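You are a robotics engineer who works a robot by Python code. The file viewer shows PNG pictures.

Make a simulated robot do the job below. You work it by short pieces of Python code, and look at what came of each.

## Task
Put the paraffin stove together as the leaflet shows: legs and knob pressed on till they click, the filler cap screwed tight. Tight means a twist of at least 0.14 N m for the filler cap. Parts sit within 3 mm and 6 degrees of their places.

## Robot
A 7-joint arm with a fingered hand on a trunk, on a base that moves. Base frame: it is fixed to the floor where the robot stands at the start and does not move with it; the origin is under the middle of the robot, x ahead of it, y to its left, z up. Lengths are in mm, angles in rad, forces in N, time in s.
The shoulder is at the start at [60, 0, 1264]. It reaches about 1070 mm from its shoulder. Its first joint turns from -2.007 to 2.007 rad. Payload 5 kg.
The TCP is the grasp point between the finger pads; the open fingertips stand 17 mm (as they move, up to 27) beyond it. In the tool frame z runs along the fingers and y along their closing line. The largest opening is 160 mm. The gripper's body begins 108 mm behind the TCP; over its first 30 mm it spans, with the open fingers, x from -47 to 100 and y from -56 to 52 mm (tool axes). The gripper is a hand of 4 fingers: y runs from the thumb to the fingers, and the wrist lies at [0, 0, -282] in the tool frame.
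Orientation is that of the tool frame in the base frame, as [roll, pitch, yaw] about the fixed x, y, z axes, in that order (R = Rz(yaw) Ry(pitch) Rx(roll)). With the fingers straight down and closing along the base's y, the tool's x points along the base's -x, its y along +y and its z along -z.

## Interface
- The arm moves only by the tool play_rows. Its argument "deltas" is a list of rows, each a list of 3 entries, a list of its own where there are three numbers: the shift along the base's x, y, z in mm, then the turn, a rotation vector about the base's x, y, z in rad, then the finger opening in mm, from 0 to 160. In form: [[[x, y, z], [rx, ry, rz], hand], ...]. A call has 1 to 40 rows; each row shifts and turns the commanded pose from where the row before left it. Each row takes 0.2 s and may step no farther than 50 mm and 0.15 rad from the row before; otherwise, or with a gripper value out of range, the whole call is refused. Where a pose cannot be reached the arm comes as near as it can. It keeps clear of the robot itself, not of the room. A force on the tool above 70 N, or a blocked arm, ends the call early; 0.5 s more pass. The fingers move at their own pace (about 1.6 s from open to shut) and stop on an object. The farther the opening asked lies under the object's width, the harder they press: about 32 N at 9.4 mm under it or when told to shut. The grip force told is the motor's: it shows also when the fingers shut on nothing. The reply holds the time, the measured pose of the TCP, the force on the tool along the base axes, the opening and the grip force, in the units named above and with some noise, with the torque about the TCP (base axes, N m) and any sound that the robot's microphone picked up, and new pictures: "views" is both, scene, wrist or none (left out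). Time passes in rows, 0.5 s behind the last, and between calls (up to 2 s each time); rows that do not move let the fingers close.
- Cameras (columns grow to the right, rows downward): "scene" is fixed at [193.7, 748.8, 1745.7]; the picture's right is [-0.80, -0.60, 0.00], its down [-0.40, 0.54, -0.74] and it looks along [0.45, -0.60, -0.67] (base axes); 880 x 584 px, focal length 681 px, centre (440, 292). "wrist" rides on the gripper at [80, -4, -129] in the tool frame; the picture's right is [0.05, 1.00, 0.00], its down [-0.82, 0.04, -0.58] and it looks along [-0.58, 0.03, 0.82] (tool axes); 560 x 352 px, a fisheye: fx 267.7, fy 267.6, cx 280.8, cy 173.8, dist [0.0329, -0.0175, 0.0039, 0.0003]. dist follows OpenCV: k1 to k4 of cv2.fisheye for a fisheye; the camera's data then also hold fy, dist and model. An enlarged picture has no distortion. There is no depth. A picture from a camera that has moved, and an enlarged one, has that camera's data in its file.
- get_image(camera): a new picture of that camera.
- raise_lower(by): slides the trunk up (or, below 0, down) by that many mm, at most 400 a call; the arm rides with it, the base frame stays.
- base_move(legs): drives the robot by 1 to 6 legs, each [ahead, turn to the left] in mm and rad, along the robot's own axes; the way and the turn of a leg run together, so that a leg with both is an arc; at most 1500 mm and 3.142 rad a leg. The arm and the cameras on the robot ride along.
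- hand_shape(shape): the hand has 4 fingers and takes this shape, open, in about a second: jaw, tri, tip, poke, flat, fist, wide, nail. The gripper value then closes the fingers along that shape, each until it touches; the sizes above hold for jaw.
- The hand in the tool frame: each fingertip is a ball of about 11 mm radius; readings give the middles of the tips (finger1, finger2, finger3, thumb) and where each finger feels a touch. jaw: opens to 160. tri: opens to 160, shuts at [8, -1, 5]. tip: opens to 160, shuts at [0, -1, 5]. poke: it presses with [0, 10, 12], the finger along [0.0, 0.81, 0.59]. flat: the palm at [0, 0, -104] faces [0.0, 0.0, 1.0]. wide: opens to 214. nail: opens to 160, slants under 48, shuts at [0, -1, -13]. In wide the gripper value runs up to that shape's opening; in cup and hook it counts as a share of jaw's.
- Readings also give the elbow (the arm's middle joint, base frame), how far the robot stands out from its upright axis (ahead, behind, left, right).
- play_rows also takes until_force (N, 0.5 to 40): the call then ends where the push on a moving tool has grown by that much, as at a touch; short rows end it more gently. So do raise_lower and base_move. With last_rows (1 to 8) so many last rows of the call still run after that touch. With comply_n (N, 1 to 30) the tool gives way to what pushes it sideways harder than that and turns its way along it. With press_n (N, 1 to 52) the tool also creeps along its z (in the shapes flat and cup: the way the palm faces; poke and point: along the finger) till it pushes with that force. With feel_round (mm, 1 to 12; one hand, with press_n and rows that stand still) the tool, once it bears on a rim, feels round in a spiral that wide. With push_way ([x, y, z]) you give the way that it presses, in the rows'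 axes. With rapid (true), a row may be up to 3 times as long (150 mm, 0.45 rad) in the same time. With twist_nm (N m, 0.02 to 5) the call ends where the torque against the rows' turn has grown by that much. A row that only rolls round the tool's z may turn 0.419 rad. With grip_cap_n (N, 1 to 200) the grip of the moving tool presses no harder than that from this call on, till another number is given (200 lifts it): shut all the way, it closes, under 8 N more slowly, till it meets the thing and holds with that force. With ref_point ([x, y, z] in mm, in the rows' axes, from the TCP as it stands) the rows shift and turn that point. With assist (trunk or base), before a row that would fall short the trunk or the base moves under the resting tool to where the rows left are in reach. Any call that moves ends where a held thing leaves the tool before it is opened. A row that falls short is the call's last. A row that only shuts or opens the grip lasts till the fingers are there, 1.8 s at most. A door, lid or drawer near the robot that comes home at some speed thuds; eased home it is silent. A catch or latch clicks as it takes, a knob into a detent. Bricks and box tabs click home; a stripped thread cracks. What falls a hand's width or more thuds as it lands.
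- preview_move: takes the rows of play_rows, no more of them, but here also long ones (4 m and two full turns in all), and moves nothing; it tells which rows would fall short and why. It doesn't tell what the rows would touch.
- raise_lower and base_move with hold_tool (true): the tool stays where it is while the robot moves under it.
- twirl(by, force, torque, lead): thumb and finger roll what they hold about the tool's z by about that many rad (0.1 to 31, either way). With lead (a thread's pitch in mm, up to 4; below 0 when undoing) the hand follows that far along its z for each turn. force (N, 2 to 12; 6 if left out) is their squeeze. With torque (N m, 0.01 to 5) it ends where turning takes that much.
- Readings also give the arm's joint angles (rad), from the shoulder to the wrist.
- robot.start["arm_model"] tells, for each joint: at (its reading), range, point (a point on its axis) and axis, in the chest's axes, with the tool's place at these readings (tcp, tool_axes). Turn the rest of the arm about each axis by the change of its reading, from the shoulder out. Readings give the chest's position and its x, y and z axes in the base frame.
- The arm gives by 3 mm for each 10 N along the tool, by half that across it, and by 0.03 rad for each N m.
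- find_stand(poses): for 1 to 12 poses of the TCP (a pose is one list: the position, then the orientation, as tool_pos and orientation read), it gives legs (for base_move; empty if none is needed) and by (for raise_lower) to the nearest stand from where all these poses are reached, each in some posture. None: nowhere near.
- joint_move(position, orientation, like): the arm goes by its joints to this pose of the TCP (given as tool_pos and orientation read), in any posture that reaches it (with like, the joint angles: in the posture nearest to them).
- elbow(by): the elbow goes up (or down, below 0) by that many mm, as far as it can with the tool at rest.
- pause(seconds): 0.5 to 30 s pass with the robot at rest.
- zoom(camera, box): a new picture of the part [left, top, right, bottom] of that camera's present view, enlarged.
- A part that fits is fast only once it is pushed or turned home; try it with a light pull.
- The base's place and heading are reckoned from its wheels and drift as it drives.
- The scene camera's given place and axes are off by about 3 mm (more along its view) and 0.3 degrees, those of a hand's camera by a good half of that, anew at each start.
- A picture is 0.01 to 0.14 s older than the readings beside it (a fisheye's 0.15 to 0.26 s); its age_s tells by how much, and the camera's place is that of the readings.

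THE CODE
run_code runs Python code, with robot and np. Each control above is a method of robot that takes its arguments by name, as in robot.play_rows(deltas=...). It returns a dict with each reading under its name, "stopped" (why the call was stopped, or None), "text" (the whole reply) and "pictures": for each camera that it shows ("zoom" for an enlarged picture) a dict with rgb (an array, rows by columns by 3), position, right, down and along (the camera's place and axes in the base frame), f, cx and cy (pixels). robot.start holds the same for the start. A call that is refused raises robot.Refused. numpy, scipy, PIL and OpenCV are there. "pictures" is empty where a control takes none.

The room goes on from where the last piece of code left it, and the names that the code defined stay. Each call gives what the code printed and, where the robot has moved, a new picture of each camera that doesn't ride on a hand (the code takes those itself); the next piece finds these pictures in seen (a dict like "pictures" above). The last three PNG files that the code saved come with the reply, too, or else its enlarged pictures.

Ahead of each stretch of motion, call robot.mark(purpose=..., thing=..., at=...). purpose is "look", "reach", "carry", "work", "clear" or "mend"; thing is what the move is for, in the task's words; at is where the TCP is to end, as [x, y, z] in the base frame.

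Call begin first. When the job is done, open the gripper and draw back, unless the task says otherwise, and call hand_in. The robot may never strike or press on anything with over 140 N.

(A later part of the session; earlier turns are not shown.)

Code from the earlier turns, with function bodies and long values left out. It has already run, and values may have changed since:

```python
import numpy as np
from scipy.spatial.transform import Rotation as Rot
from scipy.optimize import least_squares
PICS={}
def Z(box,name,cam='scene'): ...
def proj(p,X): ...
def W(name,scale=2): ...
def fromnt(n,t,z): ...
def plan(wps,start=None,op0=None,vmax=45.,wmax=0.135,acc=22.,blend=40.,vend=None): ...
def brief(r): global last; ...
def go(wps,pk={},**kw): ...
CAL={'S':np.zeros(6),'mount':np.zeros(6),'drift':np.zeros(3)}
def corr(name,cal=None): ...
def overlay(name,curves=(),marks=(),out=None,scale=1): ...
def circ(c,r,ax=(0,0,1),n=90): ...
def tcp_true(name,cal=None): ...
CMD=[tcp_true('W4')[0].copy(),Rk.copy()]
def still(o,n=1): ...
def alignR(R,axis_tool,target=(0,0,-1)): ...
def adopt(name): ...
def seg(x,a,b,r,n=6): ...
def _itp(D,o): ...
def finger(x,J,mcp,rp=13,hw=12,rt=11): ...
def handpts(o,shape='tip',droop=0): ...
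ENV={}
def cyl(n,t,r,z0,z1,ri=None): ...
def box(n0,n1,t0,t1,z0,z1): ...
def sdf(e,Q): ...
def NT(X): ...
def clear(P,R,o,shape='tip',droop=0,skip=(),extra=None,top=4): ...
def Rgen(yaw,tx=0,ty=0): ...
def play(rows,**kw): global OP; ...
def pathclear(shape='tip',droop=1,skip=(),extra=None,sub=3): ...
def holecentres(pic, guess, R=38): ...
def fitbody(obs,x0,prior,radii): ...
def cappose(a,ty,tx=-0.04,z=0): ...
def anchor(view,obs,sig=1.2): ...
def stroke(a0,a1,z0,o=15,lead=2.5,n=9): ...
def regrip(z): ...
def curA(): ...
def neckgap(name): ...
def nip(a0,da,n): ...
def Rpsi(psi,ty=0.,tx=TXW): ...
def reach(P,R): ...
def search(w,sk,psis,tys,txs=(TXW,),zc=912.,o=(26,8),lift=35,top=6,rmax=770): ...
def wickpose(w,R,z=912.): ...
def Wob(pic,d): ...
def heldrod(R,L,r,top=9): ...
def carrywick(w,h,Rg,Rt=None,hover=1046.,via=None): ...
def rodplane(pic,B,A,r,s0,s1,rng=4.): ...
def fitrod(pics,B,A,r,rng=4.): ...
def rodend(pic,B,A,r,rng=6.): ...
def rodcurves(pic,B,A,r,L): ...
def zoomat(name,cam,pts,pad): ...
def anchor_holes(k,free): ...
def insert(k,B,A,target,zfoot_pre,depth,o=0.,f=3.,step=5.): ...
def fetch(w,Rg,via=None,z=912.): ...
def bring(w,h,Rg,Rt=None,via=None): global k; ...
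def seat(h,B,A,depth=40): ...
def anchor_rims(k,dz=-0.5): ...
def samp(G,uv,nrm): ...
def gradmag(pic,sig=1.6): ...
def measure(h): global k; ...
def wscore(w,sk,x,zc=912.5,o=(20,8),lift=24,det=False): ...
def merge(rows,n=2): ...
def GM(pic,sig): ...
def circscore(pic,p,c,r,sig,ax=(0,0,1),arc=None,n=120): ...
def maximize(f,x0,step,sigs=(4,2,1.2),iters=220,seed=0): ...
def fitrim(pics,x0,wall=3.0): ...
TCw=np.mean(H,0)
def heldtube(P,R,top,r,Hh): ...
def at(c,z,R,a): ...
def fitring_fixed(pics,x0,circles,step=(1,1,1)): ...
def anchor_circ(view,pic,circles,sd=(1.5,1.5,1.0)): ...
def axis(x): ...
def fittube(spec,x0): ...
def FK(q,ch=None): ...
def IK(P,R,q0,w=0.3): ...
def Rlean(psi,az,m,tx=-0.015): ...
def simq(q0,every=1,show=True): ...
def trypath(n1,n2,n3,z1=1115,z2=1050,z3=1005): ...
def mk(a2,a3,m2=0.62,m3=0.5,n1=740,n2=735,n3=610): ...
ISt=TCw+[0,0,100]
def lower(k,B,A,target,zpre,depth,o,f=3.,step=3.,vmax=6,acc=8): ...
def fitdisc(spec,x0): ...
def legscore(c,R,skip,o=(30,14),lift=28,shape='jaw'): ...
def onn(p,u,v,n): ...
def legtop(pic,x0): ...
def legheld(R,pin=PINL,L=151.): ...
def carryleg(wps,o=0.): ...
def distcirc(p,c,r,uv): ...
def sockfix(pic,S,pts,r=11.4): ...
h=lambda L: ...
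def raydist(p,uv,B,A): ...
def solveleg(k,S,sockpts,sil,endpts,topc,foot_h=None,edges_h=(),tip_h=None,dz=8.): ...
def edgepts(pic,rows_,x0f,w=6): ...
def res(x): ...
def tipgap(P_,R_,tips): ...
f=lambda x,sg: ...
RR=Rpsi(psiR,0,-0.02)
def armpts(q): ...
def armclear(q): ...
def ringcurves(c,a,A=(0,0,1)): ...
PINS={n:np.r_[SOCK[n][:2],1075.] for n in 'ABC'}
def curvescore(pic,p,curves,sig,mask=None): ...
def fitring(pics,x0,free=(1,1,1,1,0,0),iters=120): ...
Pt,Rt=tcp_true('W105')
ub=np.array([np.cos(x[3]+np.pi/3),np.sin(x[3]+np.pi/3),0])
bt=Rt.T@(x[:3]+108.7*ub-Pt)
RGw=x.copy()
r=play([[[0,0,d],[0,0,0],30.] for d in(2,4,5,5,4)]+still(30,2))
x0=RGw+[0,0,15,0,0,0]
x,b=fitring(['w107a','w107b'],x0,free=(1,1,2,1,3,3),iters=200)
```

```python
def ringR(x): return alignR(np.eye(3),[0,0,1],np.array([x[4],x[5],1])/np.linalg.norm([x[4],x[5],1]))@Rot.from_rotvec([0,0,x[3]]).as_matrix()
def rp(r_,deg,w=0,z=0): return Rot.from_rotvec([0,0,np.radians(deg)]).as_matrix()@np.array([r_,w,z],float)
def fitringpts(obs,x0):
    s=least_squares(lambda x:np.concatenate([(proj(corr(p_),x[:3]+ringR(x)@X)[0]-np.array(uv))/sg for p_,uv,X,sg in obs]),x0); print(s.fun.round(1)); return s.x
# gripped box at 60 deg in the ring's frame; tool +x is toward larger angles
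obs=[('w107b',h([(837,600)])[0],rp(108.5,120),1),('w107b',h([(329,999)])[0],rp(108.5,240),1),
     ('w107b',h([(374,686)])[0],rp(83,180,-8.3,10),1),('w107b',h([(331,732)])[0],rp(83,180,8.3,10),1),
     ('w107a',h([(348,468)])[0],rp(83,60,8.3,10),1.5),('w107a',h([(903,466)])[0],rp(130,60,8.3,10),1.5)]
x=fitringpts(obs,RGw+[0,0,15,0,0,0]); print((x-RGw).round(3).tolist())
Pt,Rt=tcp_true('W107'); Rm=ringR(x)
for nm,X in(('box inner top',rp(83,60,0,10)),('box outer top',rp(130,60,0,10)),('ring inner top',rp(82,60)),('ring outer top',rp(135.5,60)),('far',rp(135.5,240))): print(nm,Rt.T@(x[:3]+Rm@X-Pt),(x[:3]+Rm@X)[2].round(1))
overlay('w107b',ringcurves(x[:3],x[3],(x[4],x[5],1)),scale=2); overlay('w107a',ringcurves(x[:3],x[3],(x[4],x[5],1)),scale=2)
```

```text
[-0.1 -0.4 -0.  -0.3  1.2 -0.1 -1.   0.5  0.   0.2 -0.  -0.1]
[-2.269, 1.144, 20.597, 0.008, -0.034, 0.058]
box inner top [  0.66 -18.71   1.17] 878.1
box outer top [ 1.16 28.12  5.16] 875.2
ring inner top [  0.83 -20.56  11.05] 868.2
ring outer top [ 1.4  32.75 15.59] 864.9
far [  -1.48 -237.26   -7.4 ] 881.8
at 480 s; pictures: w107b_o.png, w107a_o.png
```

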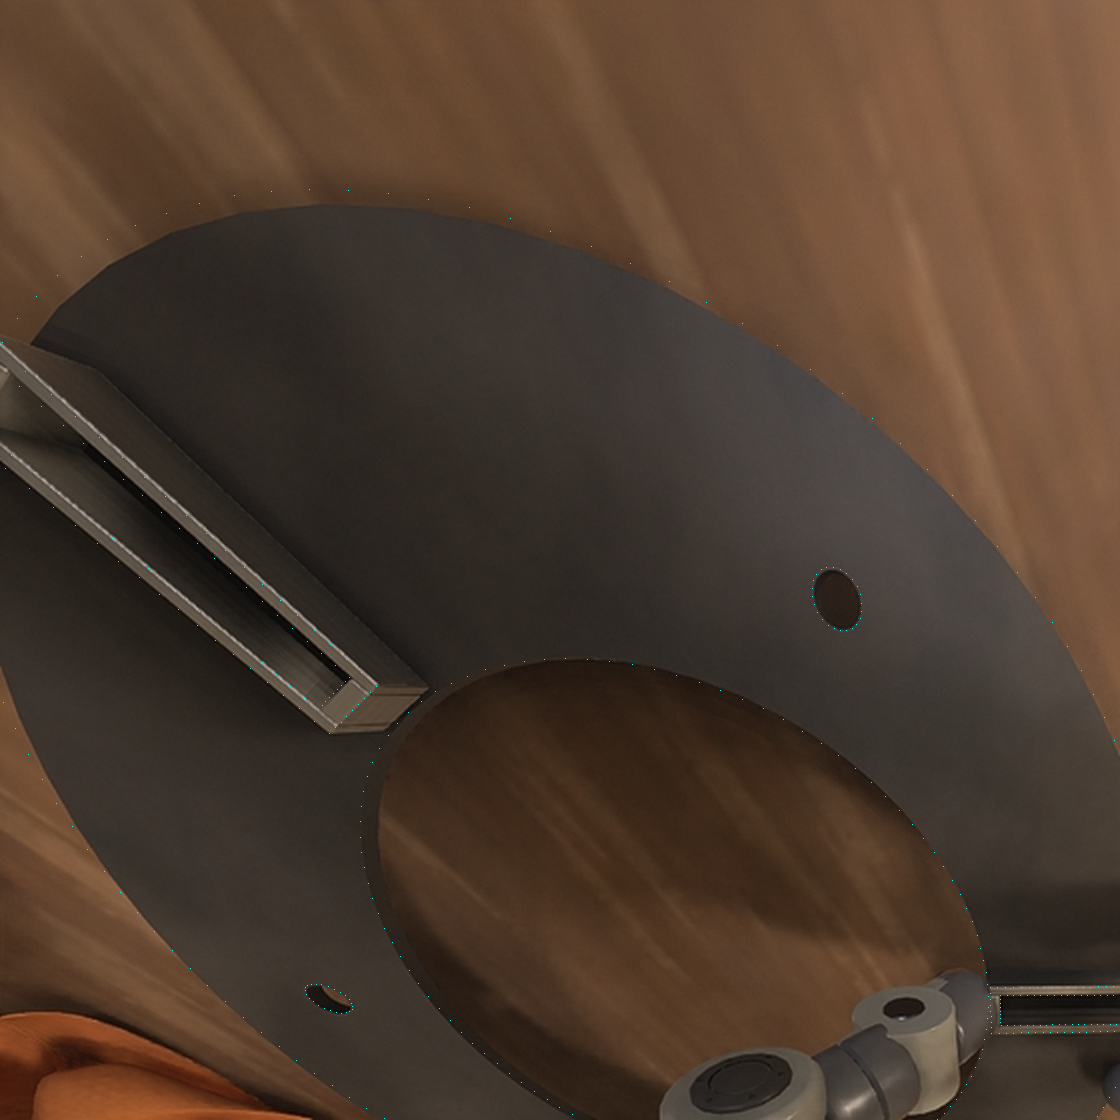

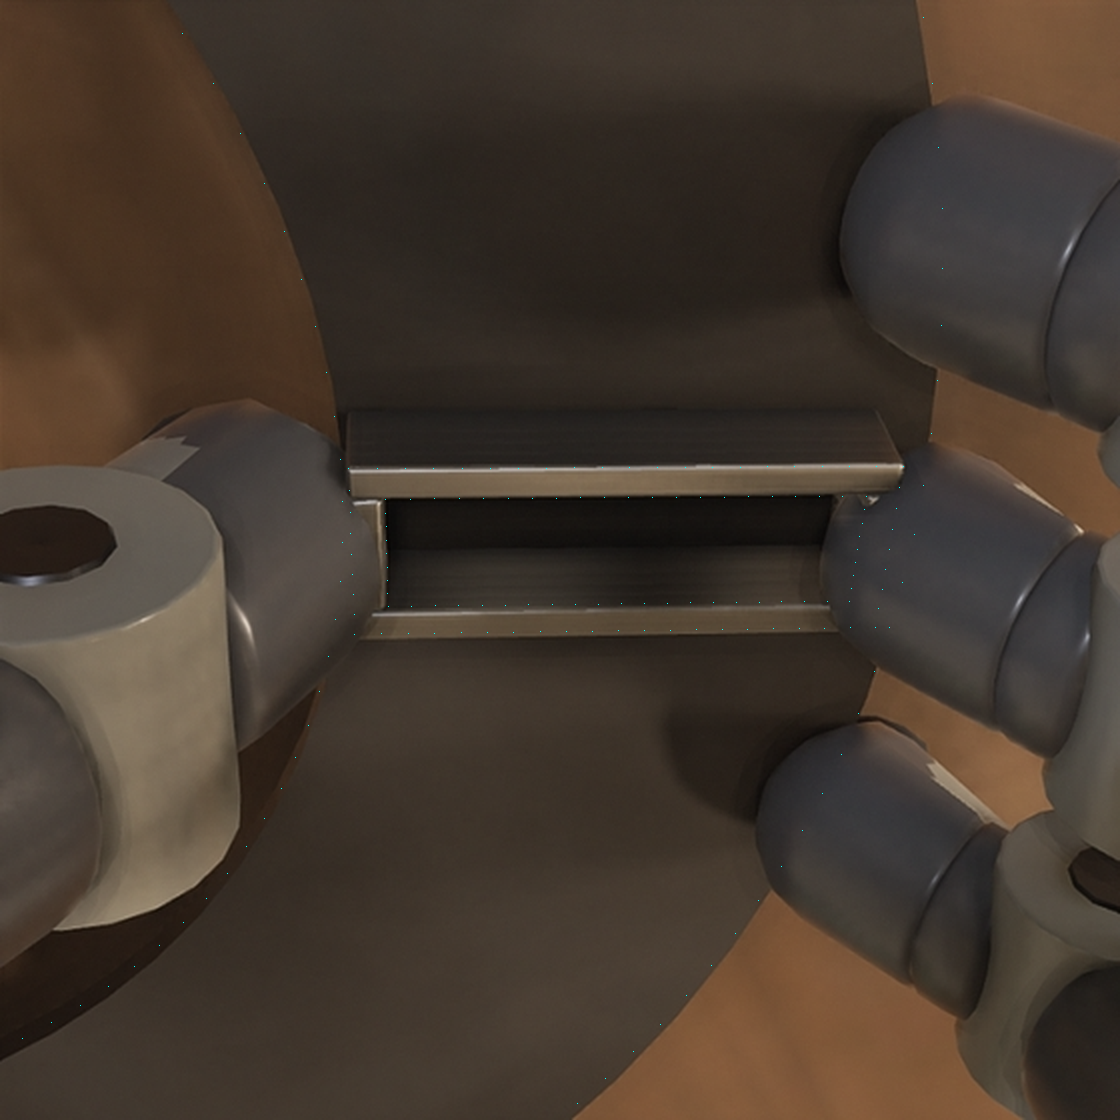

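```python
def ringtool(k,x0,pics=None):
    x,b=fitring(pics or['w%da'%k,'w%db'%k],x0,free=(.7,.7,1,.5,1.5,1.5),iters=160); Pt,Rt=tcp_true('W%d'%k); Rm=ringR(x)
    print('score %.2f'%b,'lean',x[4:].round(3),{nm:(Rt.T@(x[:3]+Rm@X-Pt)).round(1).tolist() for nm,X in(('boxin',rp(83,60,0,10)),('out',rp(135.5,60)),('far',rp(135.5,240)))}); return x
X107=ringtool(107,x)
r=play(still(30,4),grip_cap_n=17); print(r.get('touch'))
W('W108'); Z([200,90,360,220],'w108a','wrist'); Z([20,0,260,200],'w108b','wrist'); CAL['w108']=CAL['w104'].copy()
X108=ringtool(108,X107); x=X108
overlay('w108b',ringcurves(x[:3],x[3],(x[4],x[5],1)),scale=2); overlay('w108a',ringcurves(x[:3],x[3],(x[4],x[5],1)),scale=2)
```

```text
score 0.41 lean [-0.04  0.04] {'boxin': [1.1, -18.8, 0.2], 'out': [1.9, 32.7, 14.5], 'far': [-2.2, -237.4, -7.7]}
time_s: 481.9 | tool_pos: [700.5, 489.6, 880.7] | orientation: [3.12, -0.005, -2.245] | contact_force: [-0.4, -0.3, -3.9] | mean force: [-0.04, -0.03, -3.18] | moment: [0.2, 0.24, -0.02] | grip_width: 39.4 | finger_force: 17.5 | fingertips: [[29.7, 29.6, 5.9], [0.4, 31.4, 6.0], [-29.7, 29.2, 6.1], [-0.8, -29.8, 3.6]] | touch: [[26.2, 27.2, 17.5], [1.2, 30.5, 13.9], [-25.7, 28.8, 17.0], [-0.1, -19.7, 4.3]] | joint angles: [-0.808, 1.372, 0.932, 1.115, -1.408, 1.311, -1.459] | joints allow a turn about the tool's z of: [4.538, -1.396]
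   meas-cmd [ 0.88 -2.61  2.28] [-0.003, 0.004, -0.003]
[[26.2, 27.2, 17.5], [1.2, 30.5, 13.9], [-25.7, 28.8, 17.0], [-0.1, -19.7, 4.3]]
score 0.43 lean [-0.01  0.02] {'boxin': [1.0, -20.0, 2.3], 'out': [1.7, 32.0, 14.6], 'far': [-1.7, -238.7, 2.3]}
at 482 s; pictures: scene, w108b.png, w108b_o.png, w108a_o.png
```

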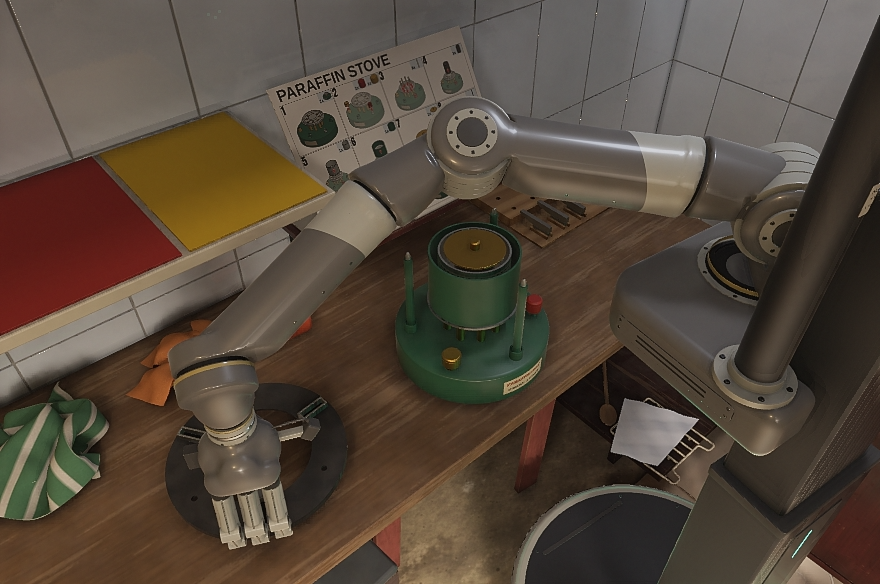

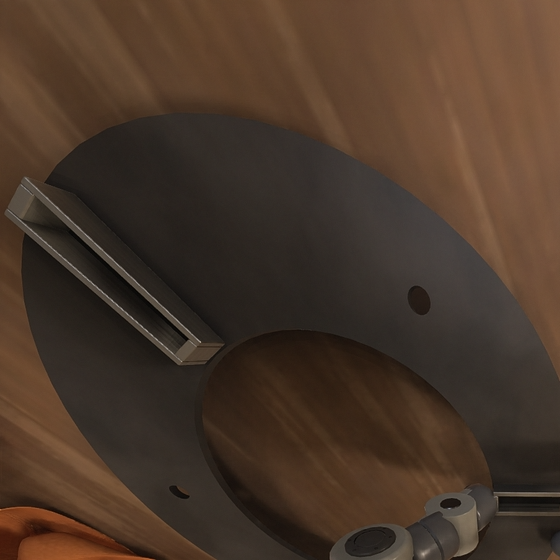

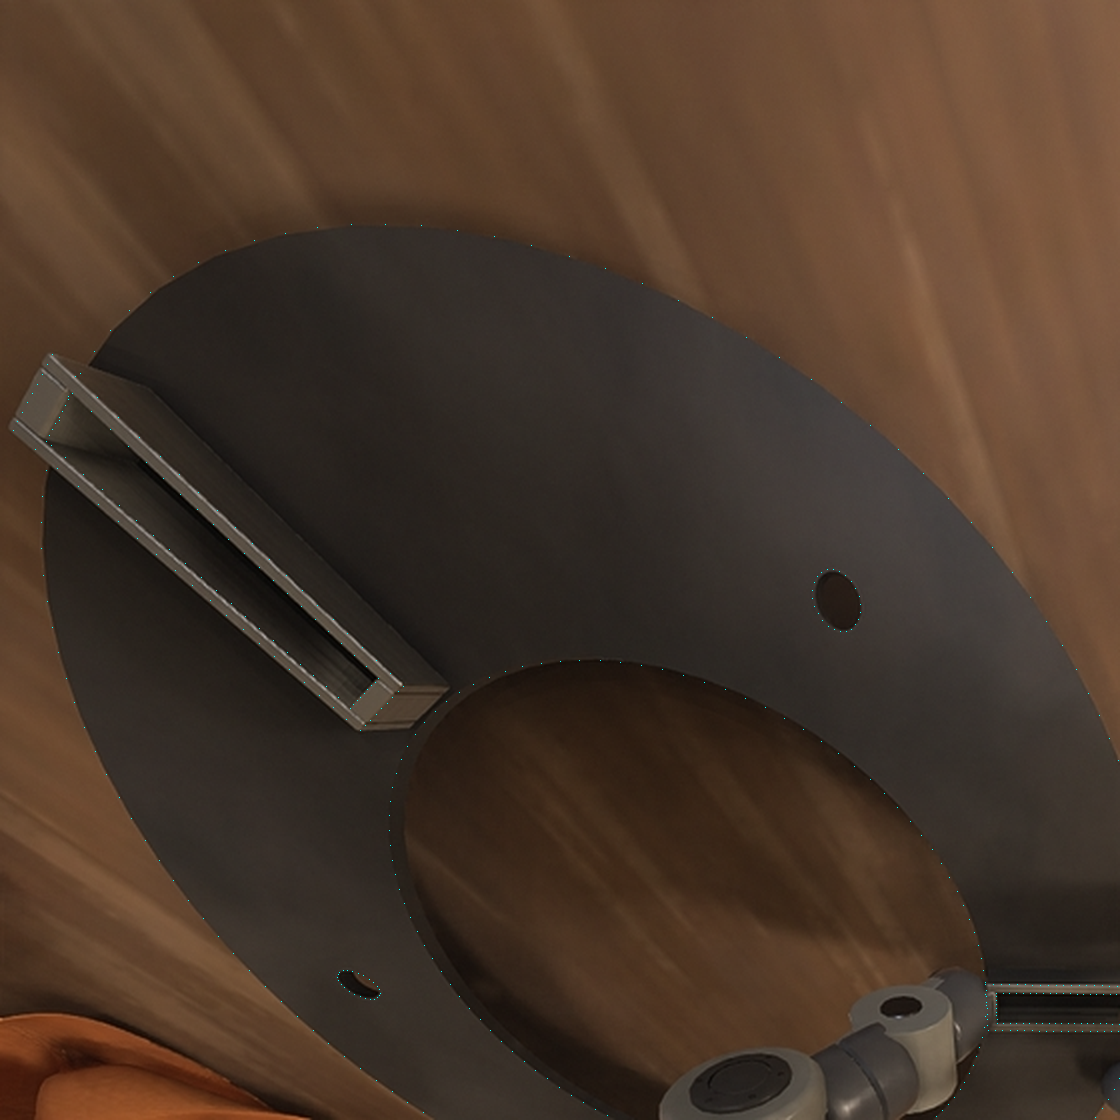

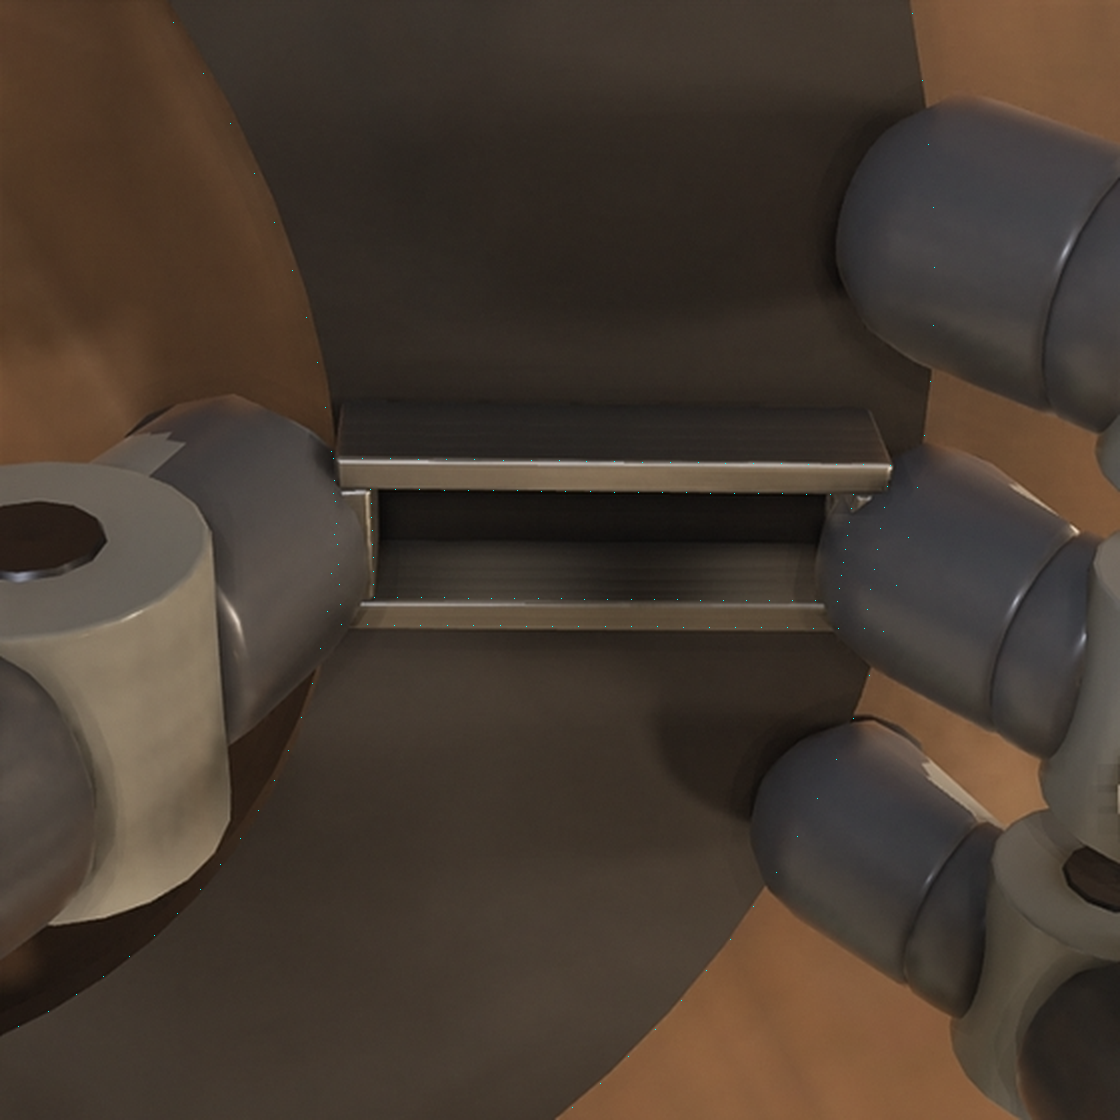

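```python
r=robot.pause(seconds=1.5); brief(r)
W('W109'); Z([200,90,360,220],'w109a','wrist'); Z([20,0,260,200],'w109b','wrist'); CAL['w109']=CAL['w104'].copy()
X109=ringtool(109,X108)
a=PICS['w108b']['rgb'].astype(float); b_=PICS['w109b']['rgb'].astype(float)
import cv2
for nm,(y0,y1,x0,x1) in(('box far',(170,260,0,90)),('box in',(320,380,160,230)),('held box',(480,520,490,560))):
    print(nm,np.round(cv2.phaseCorrelate(a[y0:y1,x0:x1].mean(2),b_[y0:y1,x0:x1].mean(2))[0],2))
```

```text
time_s: 483.4 | tool_pos: [700.6, 489.6, 880.6] | orientation: [3.12, -0.005, -2.245] | contact_force: [-0.4, 0.6, -4.0] | mean force: [0.07, 0.01, -3.01] | moment: [0.22, 0.27, 0.02] | grip_width: 39.8 | finger_force: 17.2 | fingertips: [[29.7, 29.6, 5.9], [0.4, 31.4, 6.0], [-29.8, 29.0, 6.1], [-0.2, -31.2, 3.8]] | touch: [[26.5, 28.2, 17.2], [1.3, 31.1, 14.2], [-24.7, 27.9, 16.9], [-0.5, -19.8, 3.8]] | joint angles: [-0.808, 1.372, 0.932, 1.115, -1.408, 1.311, -1.459]
score 0.44 lean [-0.    0.01] {'boxin': [1.1, -20.4, 2.6], 'out': [1.8, 31.7, 14.3], 'far': [-1.8, -239.1, 5.8]}
box far [-0.24 -6.12]
box in [ 5.1  -0.01]
held box [-0.19  0.09]
at 483 s; pictures: scene, W109.png, w109a.png, w109b.png
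```

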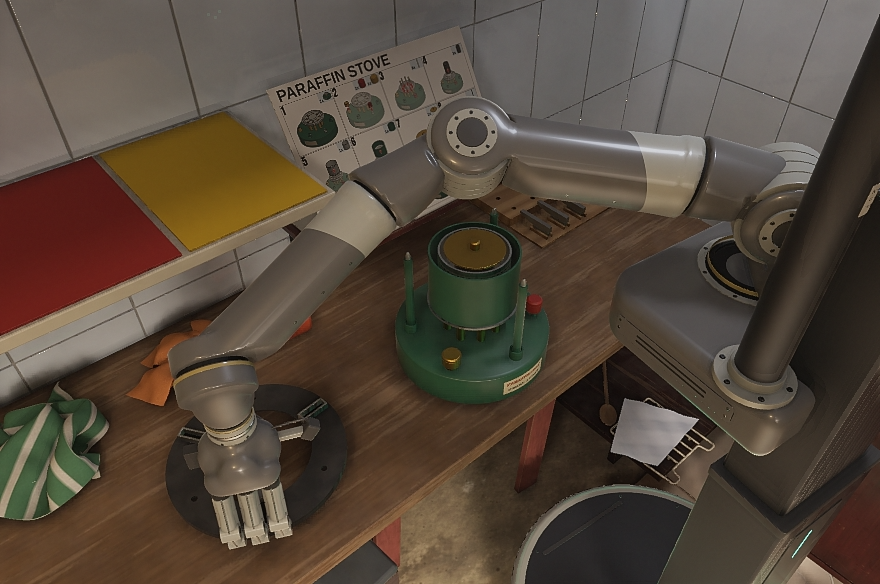

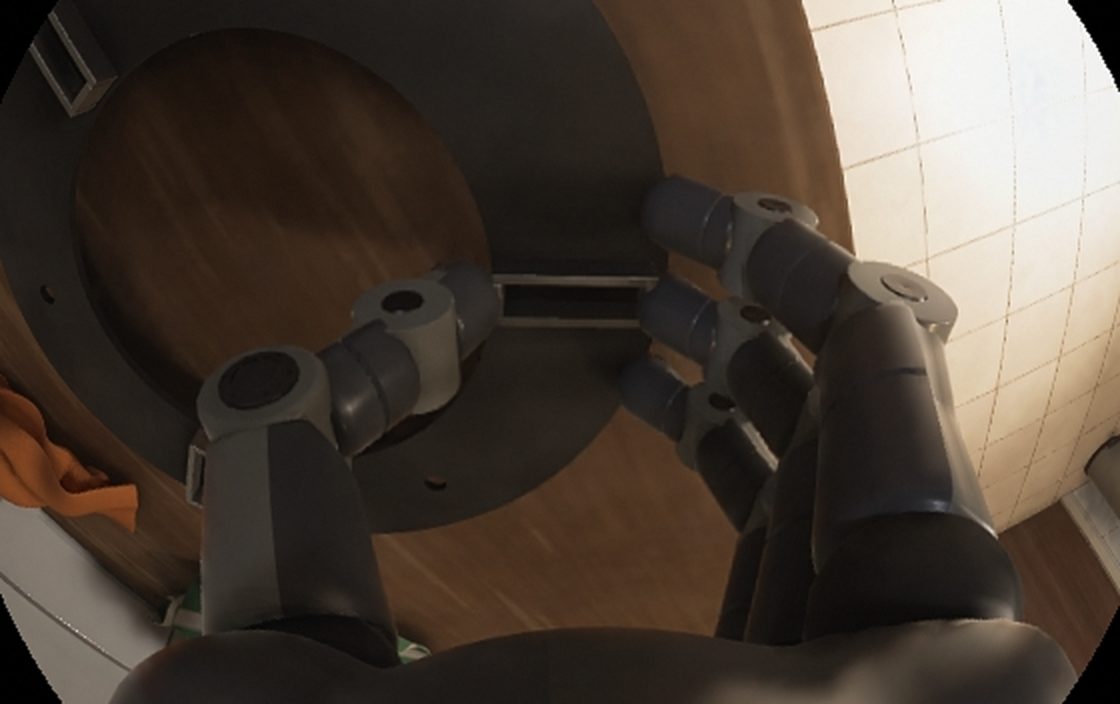

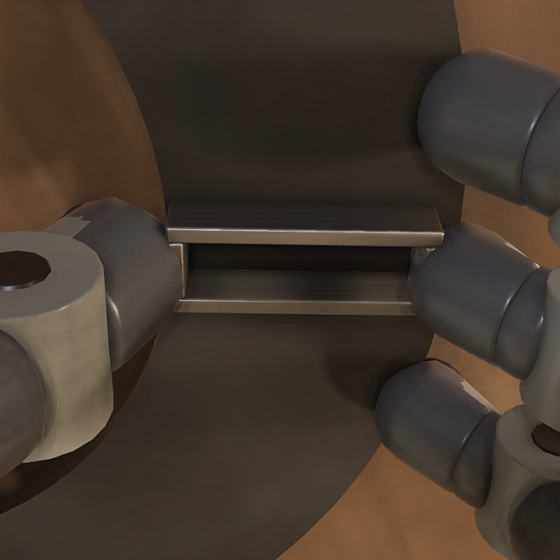

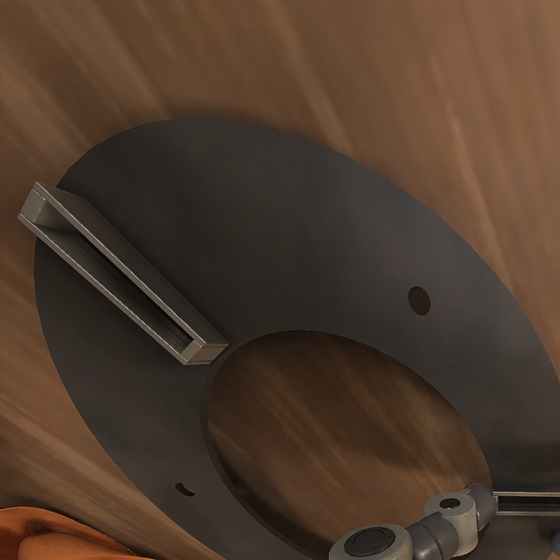

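```python
Pt,Rt=tcp_true('W109'); X=X109; a_c=Rt.T@(X[:3]-Pt); aL=np.radians(46.95); dA=aL-X[3]; print(a_c,np.degrees(dA))
adopt('W109'); CMD[1]=RR.copy(); ENV.pop('ring')
Rz=lambda a: Rot.from_rotvec([0,0,a]).as_matrix()
def rw(c,fr,bl=80): return (c-Rz(dA*fr)@Rt@a_c,Rz(dA*fr)@RR,30.,bl)
held=np.concatenate([np.c_[(circ(X[:3]-[0,0,6],r_,n=60)-Pt)@Rt,np.full(60,7.)] for r_ in(88,100,115,129)])
wps=[rw(fromnt(672,570,1000),0.1,60),rw(fromnt(660,470,1128),0.4,80),rw(fromnt(642,230,1124),0.95,40),rw(np.r_[TCw[:2],1106.],1)]
rows=plan(wps,acc=9,vmax=42); pc=pathclear('jaw',0,skip=('table',),extra=held); print(len(rows),pc,[round(reach(*p[:2])) for p in plan.poses]); qs=simq(last['joint angles'],show=False); print(min(armclear(q) for q in qs),qs[-1].round(2))
pv=robot.preview_move(deltas=rows); print(pv['text'][:100])
if 'every row' in pv['text'] and pc[0][0]>12:
    r=play(rows,grip_cap_n=21); print(r.get('touch'))
    W('W110'); Z([200,90,360,220],'w110a','wrist'); Z([20,0,260,200],'w110b','wrist'); Z([60,100,300,300],'w110c','wrist'); zoomat('h110','scene',np.r_[circ(ISt,140),circ(ISt+[0,0,50],140)],4)
```

```text
[  -0.01 -103.68   10.03] -35.13300502427064
18 [(16.6, 18, 'legB', 'held'), (17.5, 18, 'legC', 'held'), (17.6, 18, 'legA', 'held'), (28.4, 14, 'sknobS', 'held'), (41.6, 14, 'spreaderS', 'held')] [703, 702, 699, 696, 692, 686, 676, 662, 645, 624, 595, 564, 533, 503, 475, 454, 438, 429, 426]
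(73, 'wshelf') [ 0.4   0.61  1.48  2.19 -1.04  1.18 -1.05]
every row is in reach
fingertips at the last pose, as now bent (base frame): [[595.0, 148.0, 1114.0]
time_s: 487.4 | tool_pos: [632.2, 127.3, 1118.8] | orientation: [3.122, -0.003, -2.855] | contact_force: [-0.5, 0.3, -2.9] | moment: [0.29, 0.1, -0.03] | grip_width: 39.5 | finger_force: 20.9 | fingertips: [[29.7, 29.6, 5.9], [0.4, 31.4, 6.0], [-29.8, 29.0, 6.1], [-0.3, -30.5, 4.7]] | touch: [[25.4, 28.5, 16.9], [0.1, 30.1, 15.1], [-25.3, 28.1, 17.1], [0.0, -21.4, 3.3]] | joint angles: [0.422, 0.634, 1.511, 2.196, -1.068, 1.211, -1.038] | joints allow a turn about the tool's z of: [4.538, -2.094]
   meas-cmd [-0.9  -2.72  0.46] [-0.001, 0.003, 0.0]
[[25.4, 28.5, 16.9], [0.1, 30.1, 15.1], [-25.3, 28.1, 17.1], [0.0, -21.4, 3.3]]
at 487 s; pictures: scene, w110b.png, w110c.png, h110.png
```

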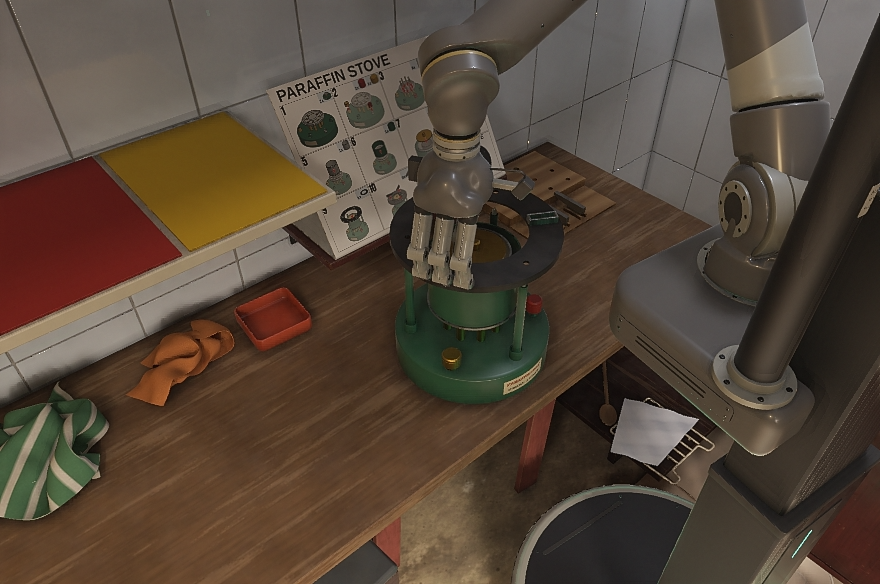

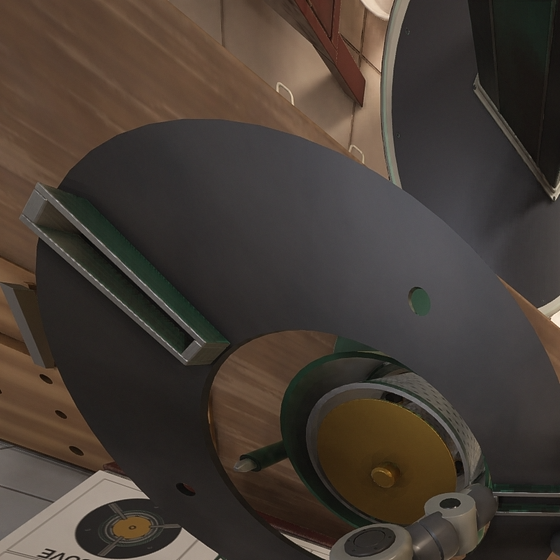

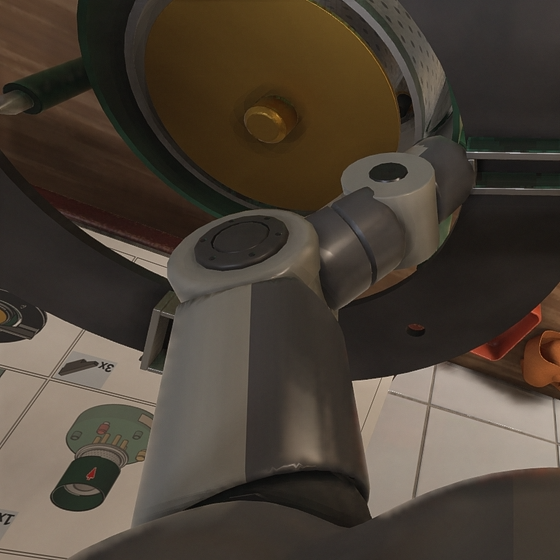

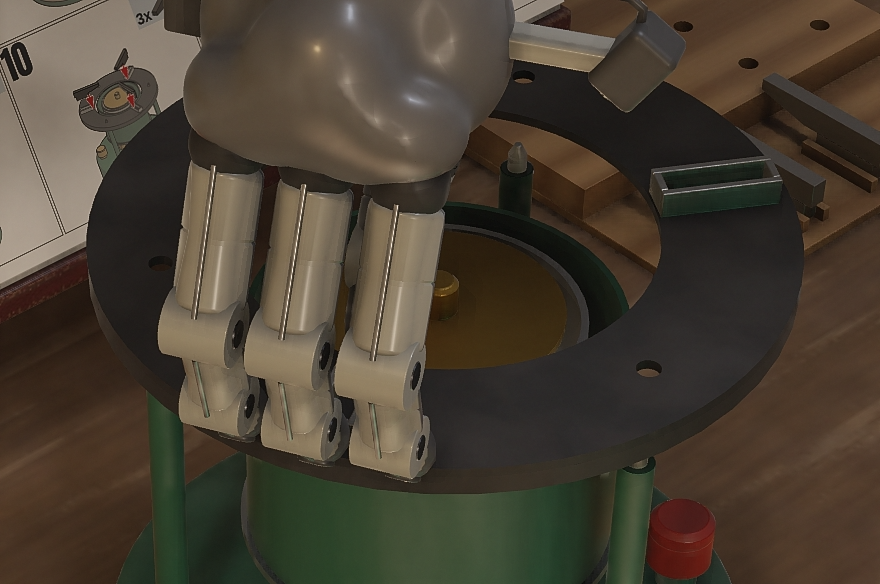

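```python
Z([140,50,260,170],'w110d','wrist'); Z([0,60,160,200],'w110e','wrist')
CAL['w110']=np.array([0,.8,-.5,0,0,0])
anchor_circ('w110','w110d',[(ISt,75),(ISt,72),(ISt,59),(ISt,56),(ISt+[0,0,3],50),(ISt+[0,0,17],5.7)])
Pt,Rt=tcp_true('W110'); x0=np.r_[Pt+Rt@a_c,aL,0,0]
xw,b=fitring(['w110a','w110b','w110e'],x0,free=(.7,.7,1,.5,1.5,1.5),iters=160); print('wrist',xw[:3]-ISt,xw[3:]-[aL,0,0],b)
xs=fitringpts([('h110',(161.5,262.5),rp(108.5,0),1),('h110',(649,368.5),rp(108.5,120),1),('h110',(523,76.5),rp(108.5,240),1)],x0); print('scene',xs[:3]-ISt,xs[3:]-[aL,0,0])
xj,b=fitring(['w110a','w110b','w110e','h110'],xw,free=(.7,.7,1,.5,1,1),iters=160); print('both',xj[:3]-ISt,(xj[3:]-[aL,0,0]).round(4).tolist(),b)
cv=ringcurves(xj[:3],xj[3],(xj[4],xj[5],1))
overlay('h110',cv,[v for v in PINS.values()]); overlay('w110d',cv+[circ(ISt+[0,0,3],50),circ(ISt,75)],[PINS['C']],scale=2); overlay('w110e',cv+[circ(PINS['C']-[0,0,12],7)],[PINS['C']],scale=2)
```

```text
anchor w110 [-0.13  1.22 -0.76]
wrist [-0.49 -0.72 40.1 ] [0.   0.   0.01] 0.61496768231013
[-0.  0. -0.  0.  0.  0.]
scene [ 0.57 -2.95 39.79] [ 0.   -0.    0.01]
both [-0.5  -1.02 40.32] [0.002, 0.001, 0.0029] 0.8555167744979532
at 487 s; pictures: h110_o.png, w110d_o.png, w110e_o.png
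```

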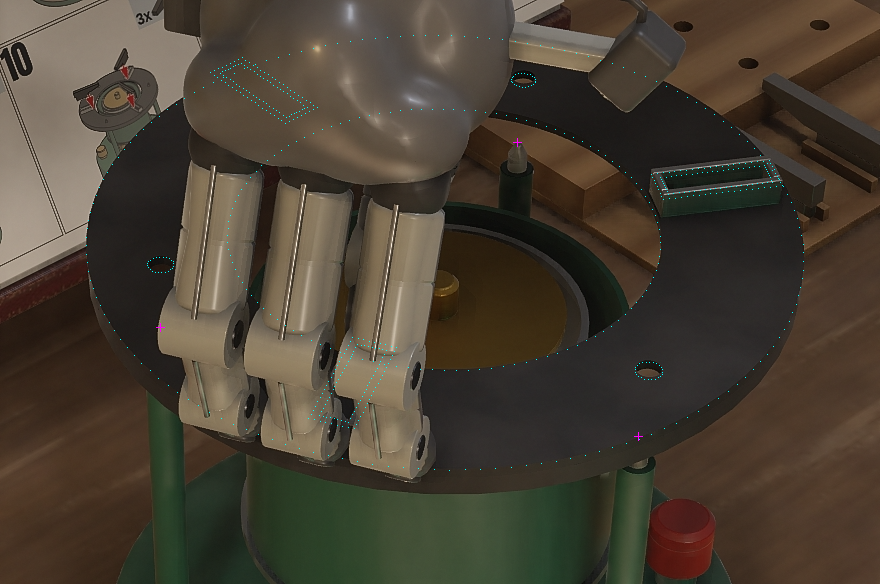

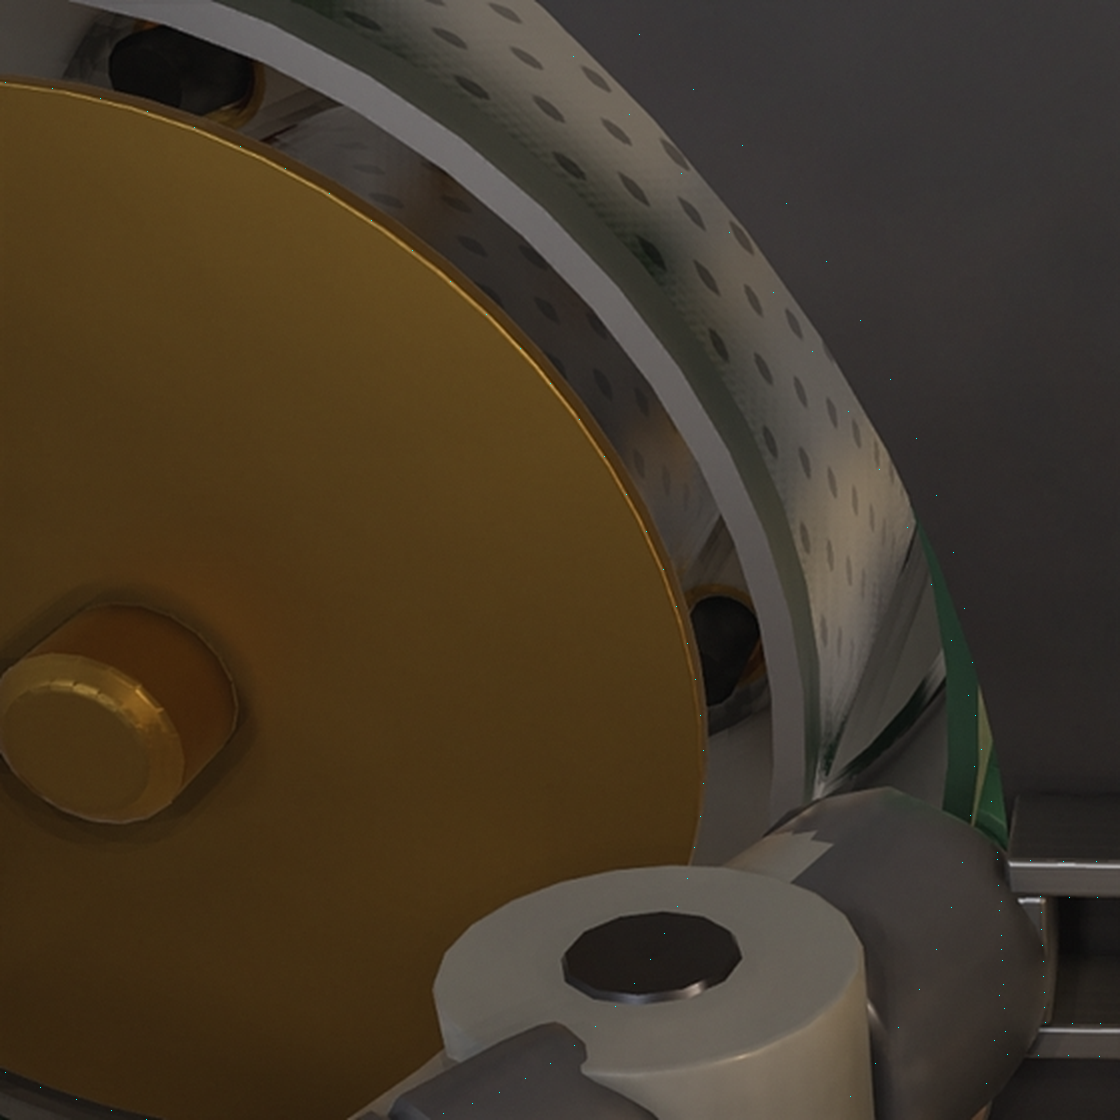

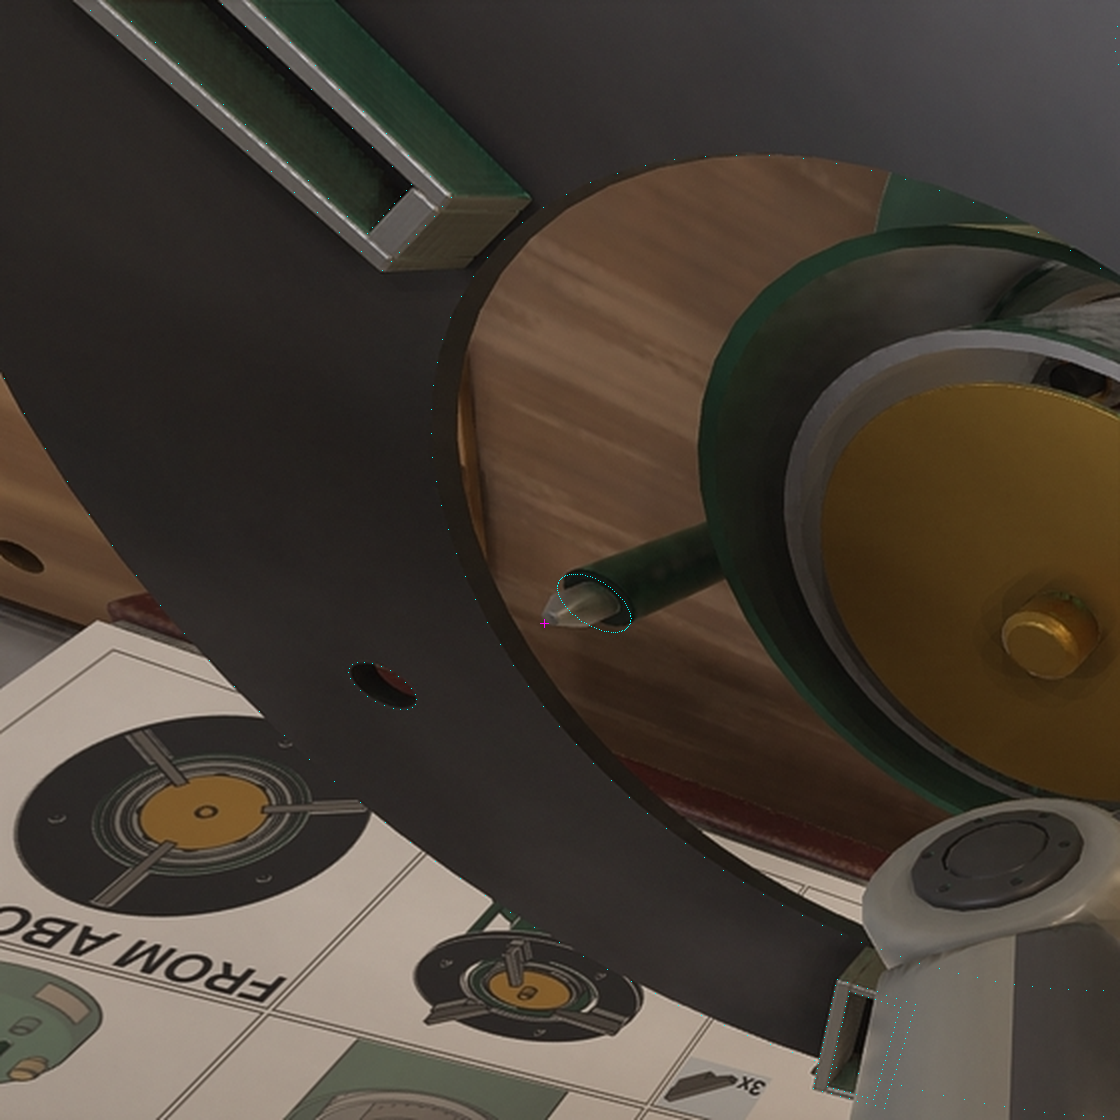

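```python
adopt('W110'); Rn=Rz(dA)@RR; CMD[1]=Rn.copy(); z0=CMD[0][2]; top0=xj[2]
r=go([(CMD[0]+[0.3,1.3,1089-top0],Rn,30)],pk=dict(vmax=10,acc=8,vend=4))
r=play([[[0,0,-3.],[0,0,0],30.]]*8,until_force=4); print('ring top',top0+CMD[0][2]-z0,r.get('touch'))
W('W111'); Z([20,0,260,200],'w111b','wrist'); zoomat('h111','scene',np.r_[circ(ISt,140),circ(ISt+[0,0,50],140)],4)
```

```text
time_s: 488.6 | tool_pos: [632.0, 130.3, 1102.3] | orientation: [3.122, -0.003, -2.855] | contact_force: [0.6, -0.1, -3.9] | moment: [0.32, 0.1, -0.02] | grip_width: 39.5 | finger_force: 21.5 | fingertips: [[29.7, 29.6, 5.9], [0.4, 31.4, 6.0], [-29.8, 29.0, 6.1], [-0.3, -30.5, 4.7]] | touch: [[25.0, 28.2, 17.0], [1.1, 29.8, 15.5], [-25.5, 28.5, 16.6], [-0.4, -21.1, 3.6]] | joint angles: [0.377, 0.649, 1.456, 2.206, -1.089, 1.173, -1.002] | joints allow a turn about the tool's z of: [4.538, -2.094]
   meas-cmd [-0.55 -0.35  0.91] [-0.001, 0.003, 0.0]
time_s: 490.9 | tool_pos: [633.5, 128.4, 1081.4] | orientation: [3.124, -0.003, -2.855] | contact_force: [0.1, -1.0, -2.0] | moment: [0.26, 0.01, -0.02] | grip_width: 40.0 | finger_force: 20.8 | fingertips: [[29.7, 29.6, 5.9], [0.4, 31.4, 6.0], [-29.8, 29.0, 6.1], [-0.3, -30.5, 4.7]] | touch: [[25.1, 28.1, 16.4], [0.5, 30.1, 15.1], [-24.3, 27.9, 17.1], [-0.1, -21.7, 5.2]] | joint angles: [0.335, 0.667, 1.396, 2.224, -1.119, 1.124, -0.958] | joints allow a turn about the tool's z of: [4.538, -2.094] | stopped in row 8: the force on the tool changed by as much as was asked; the commanded pose now lies on the row's line, as far along as the tool got
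ring top 1069.0200000000002 [[25.1, 28.1, 16.4], [0.5, 30.1, 15.1], [-24.3, 27.9, 17.1], [-0.1, -21.7, 5.2]]
at 491 s; pictures: scene, W111.png, w111b.png, h111.png
```

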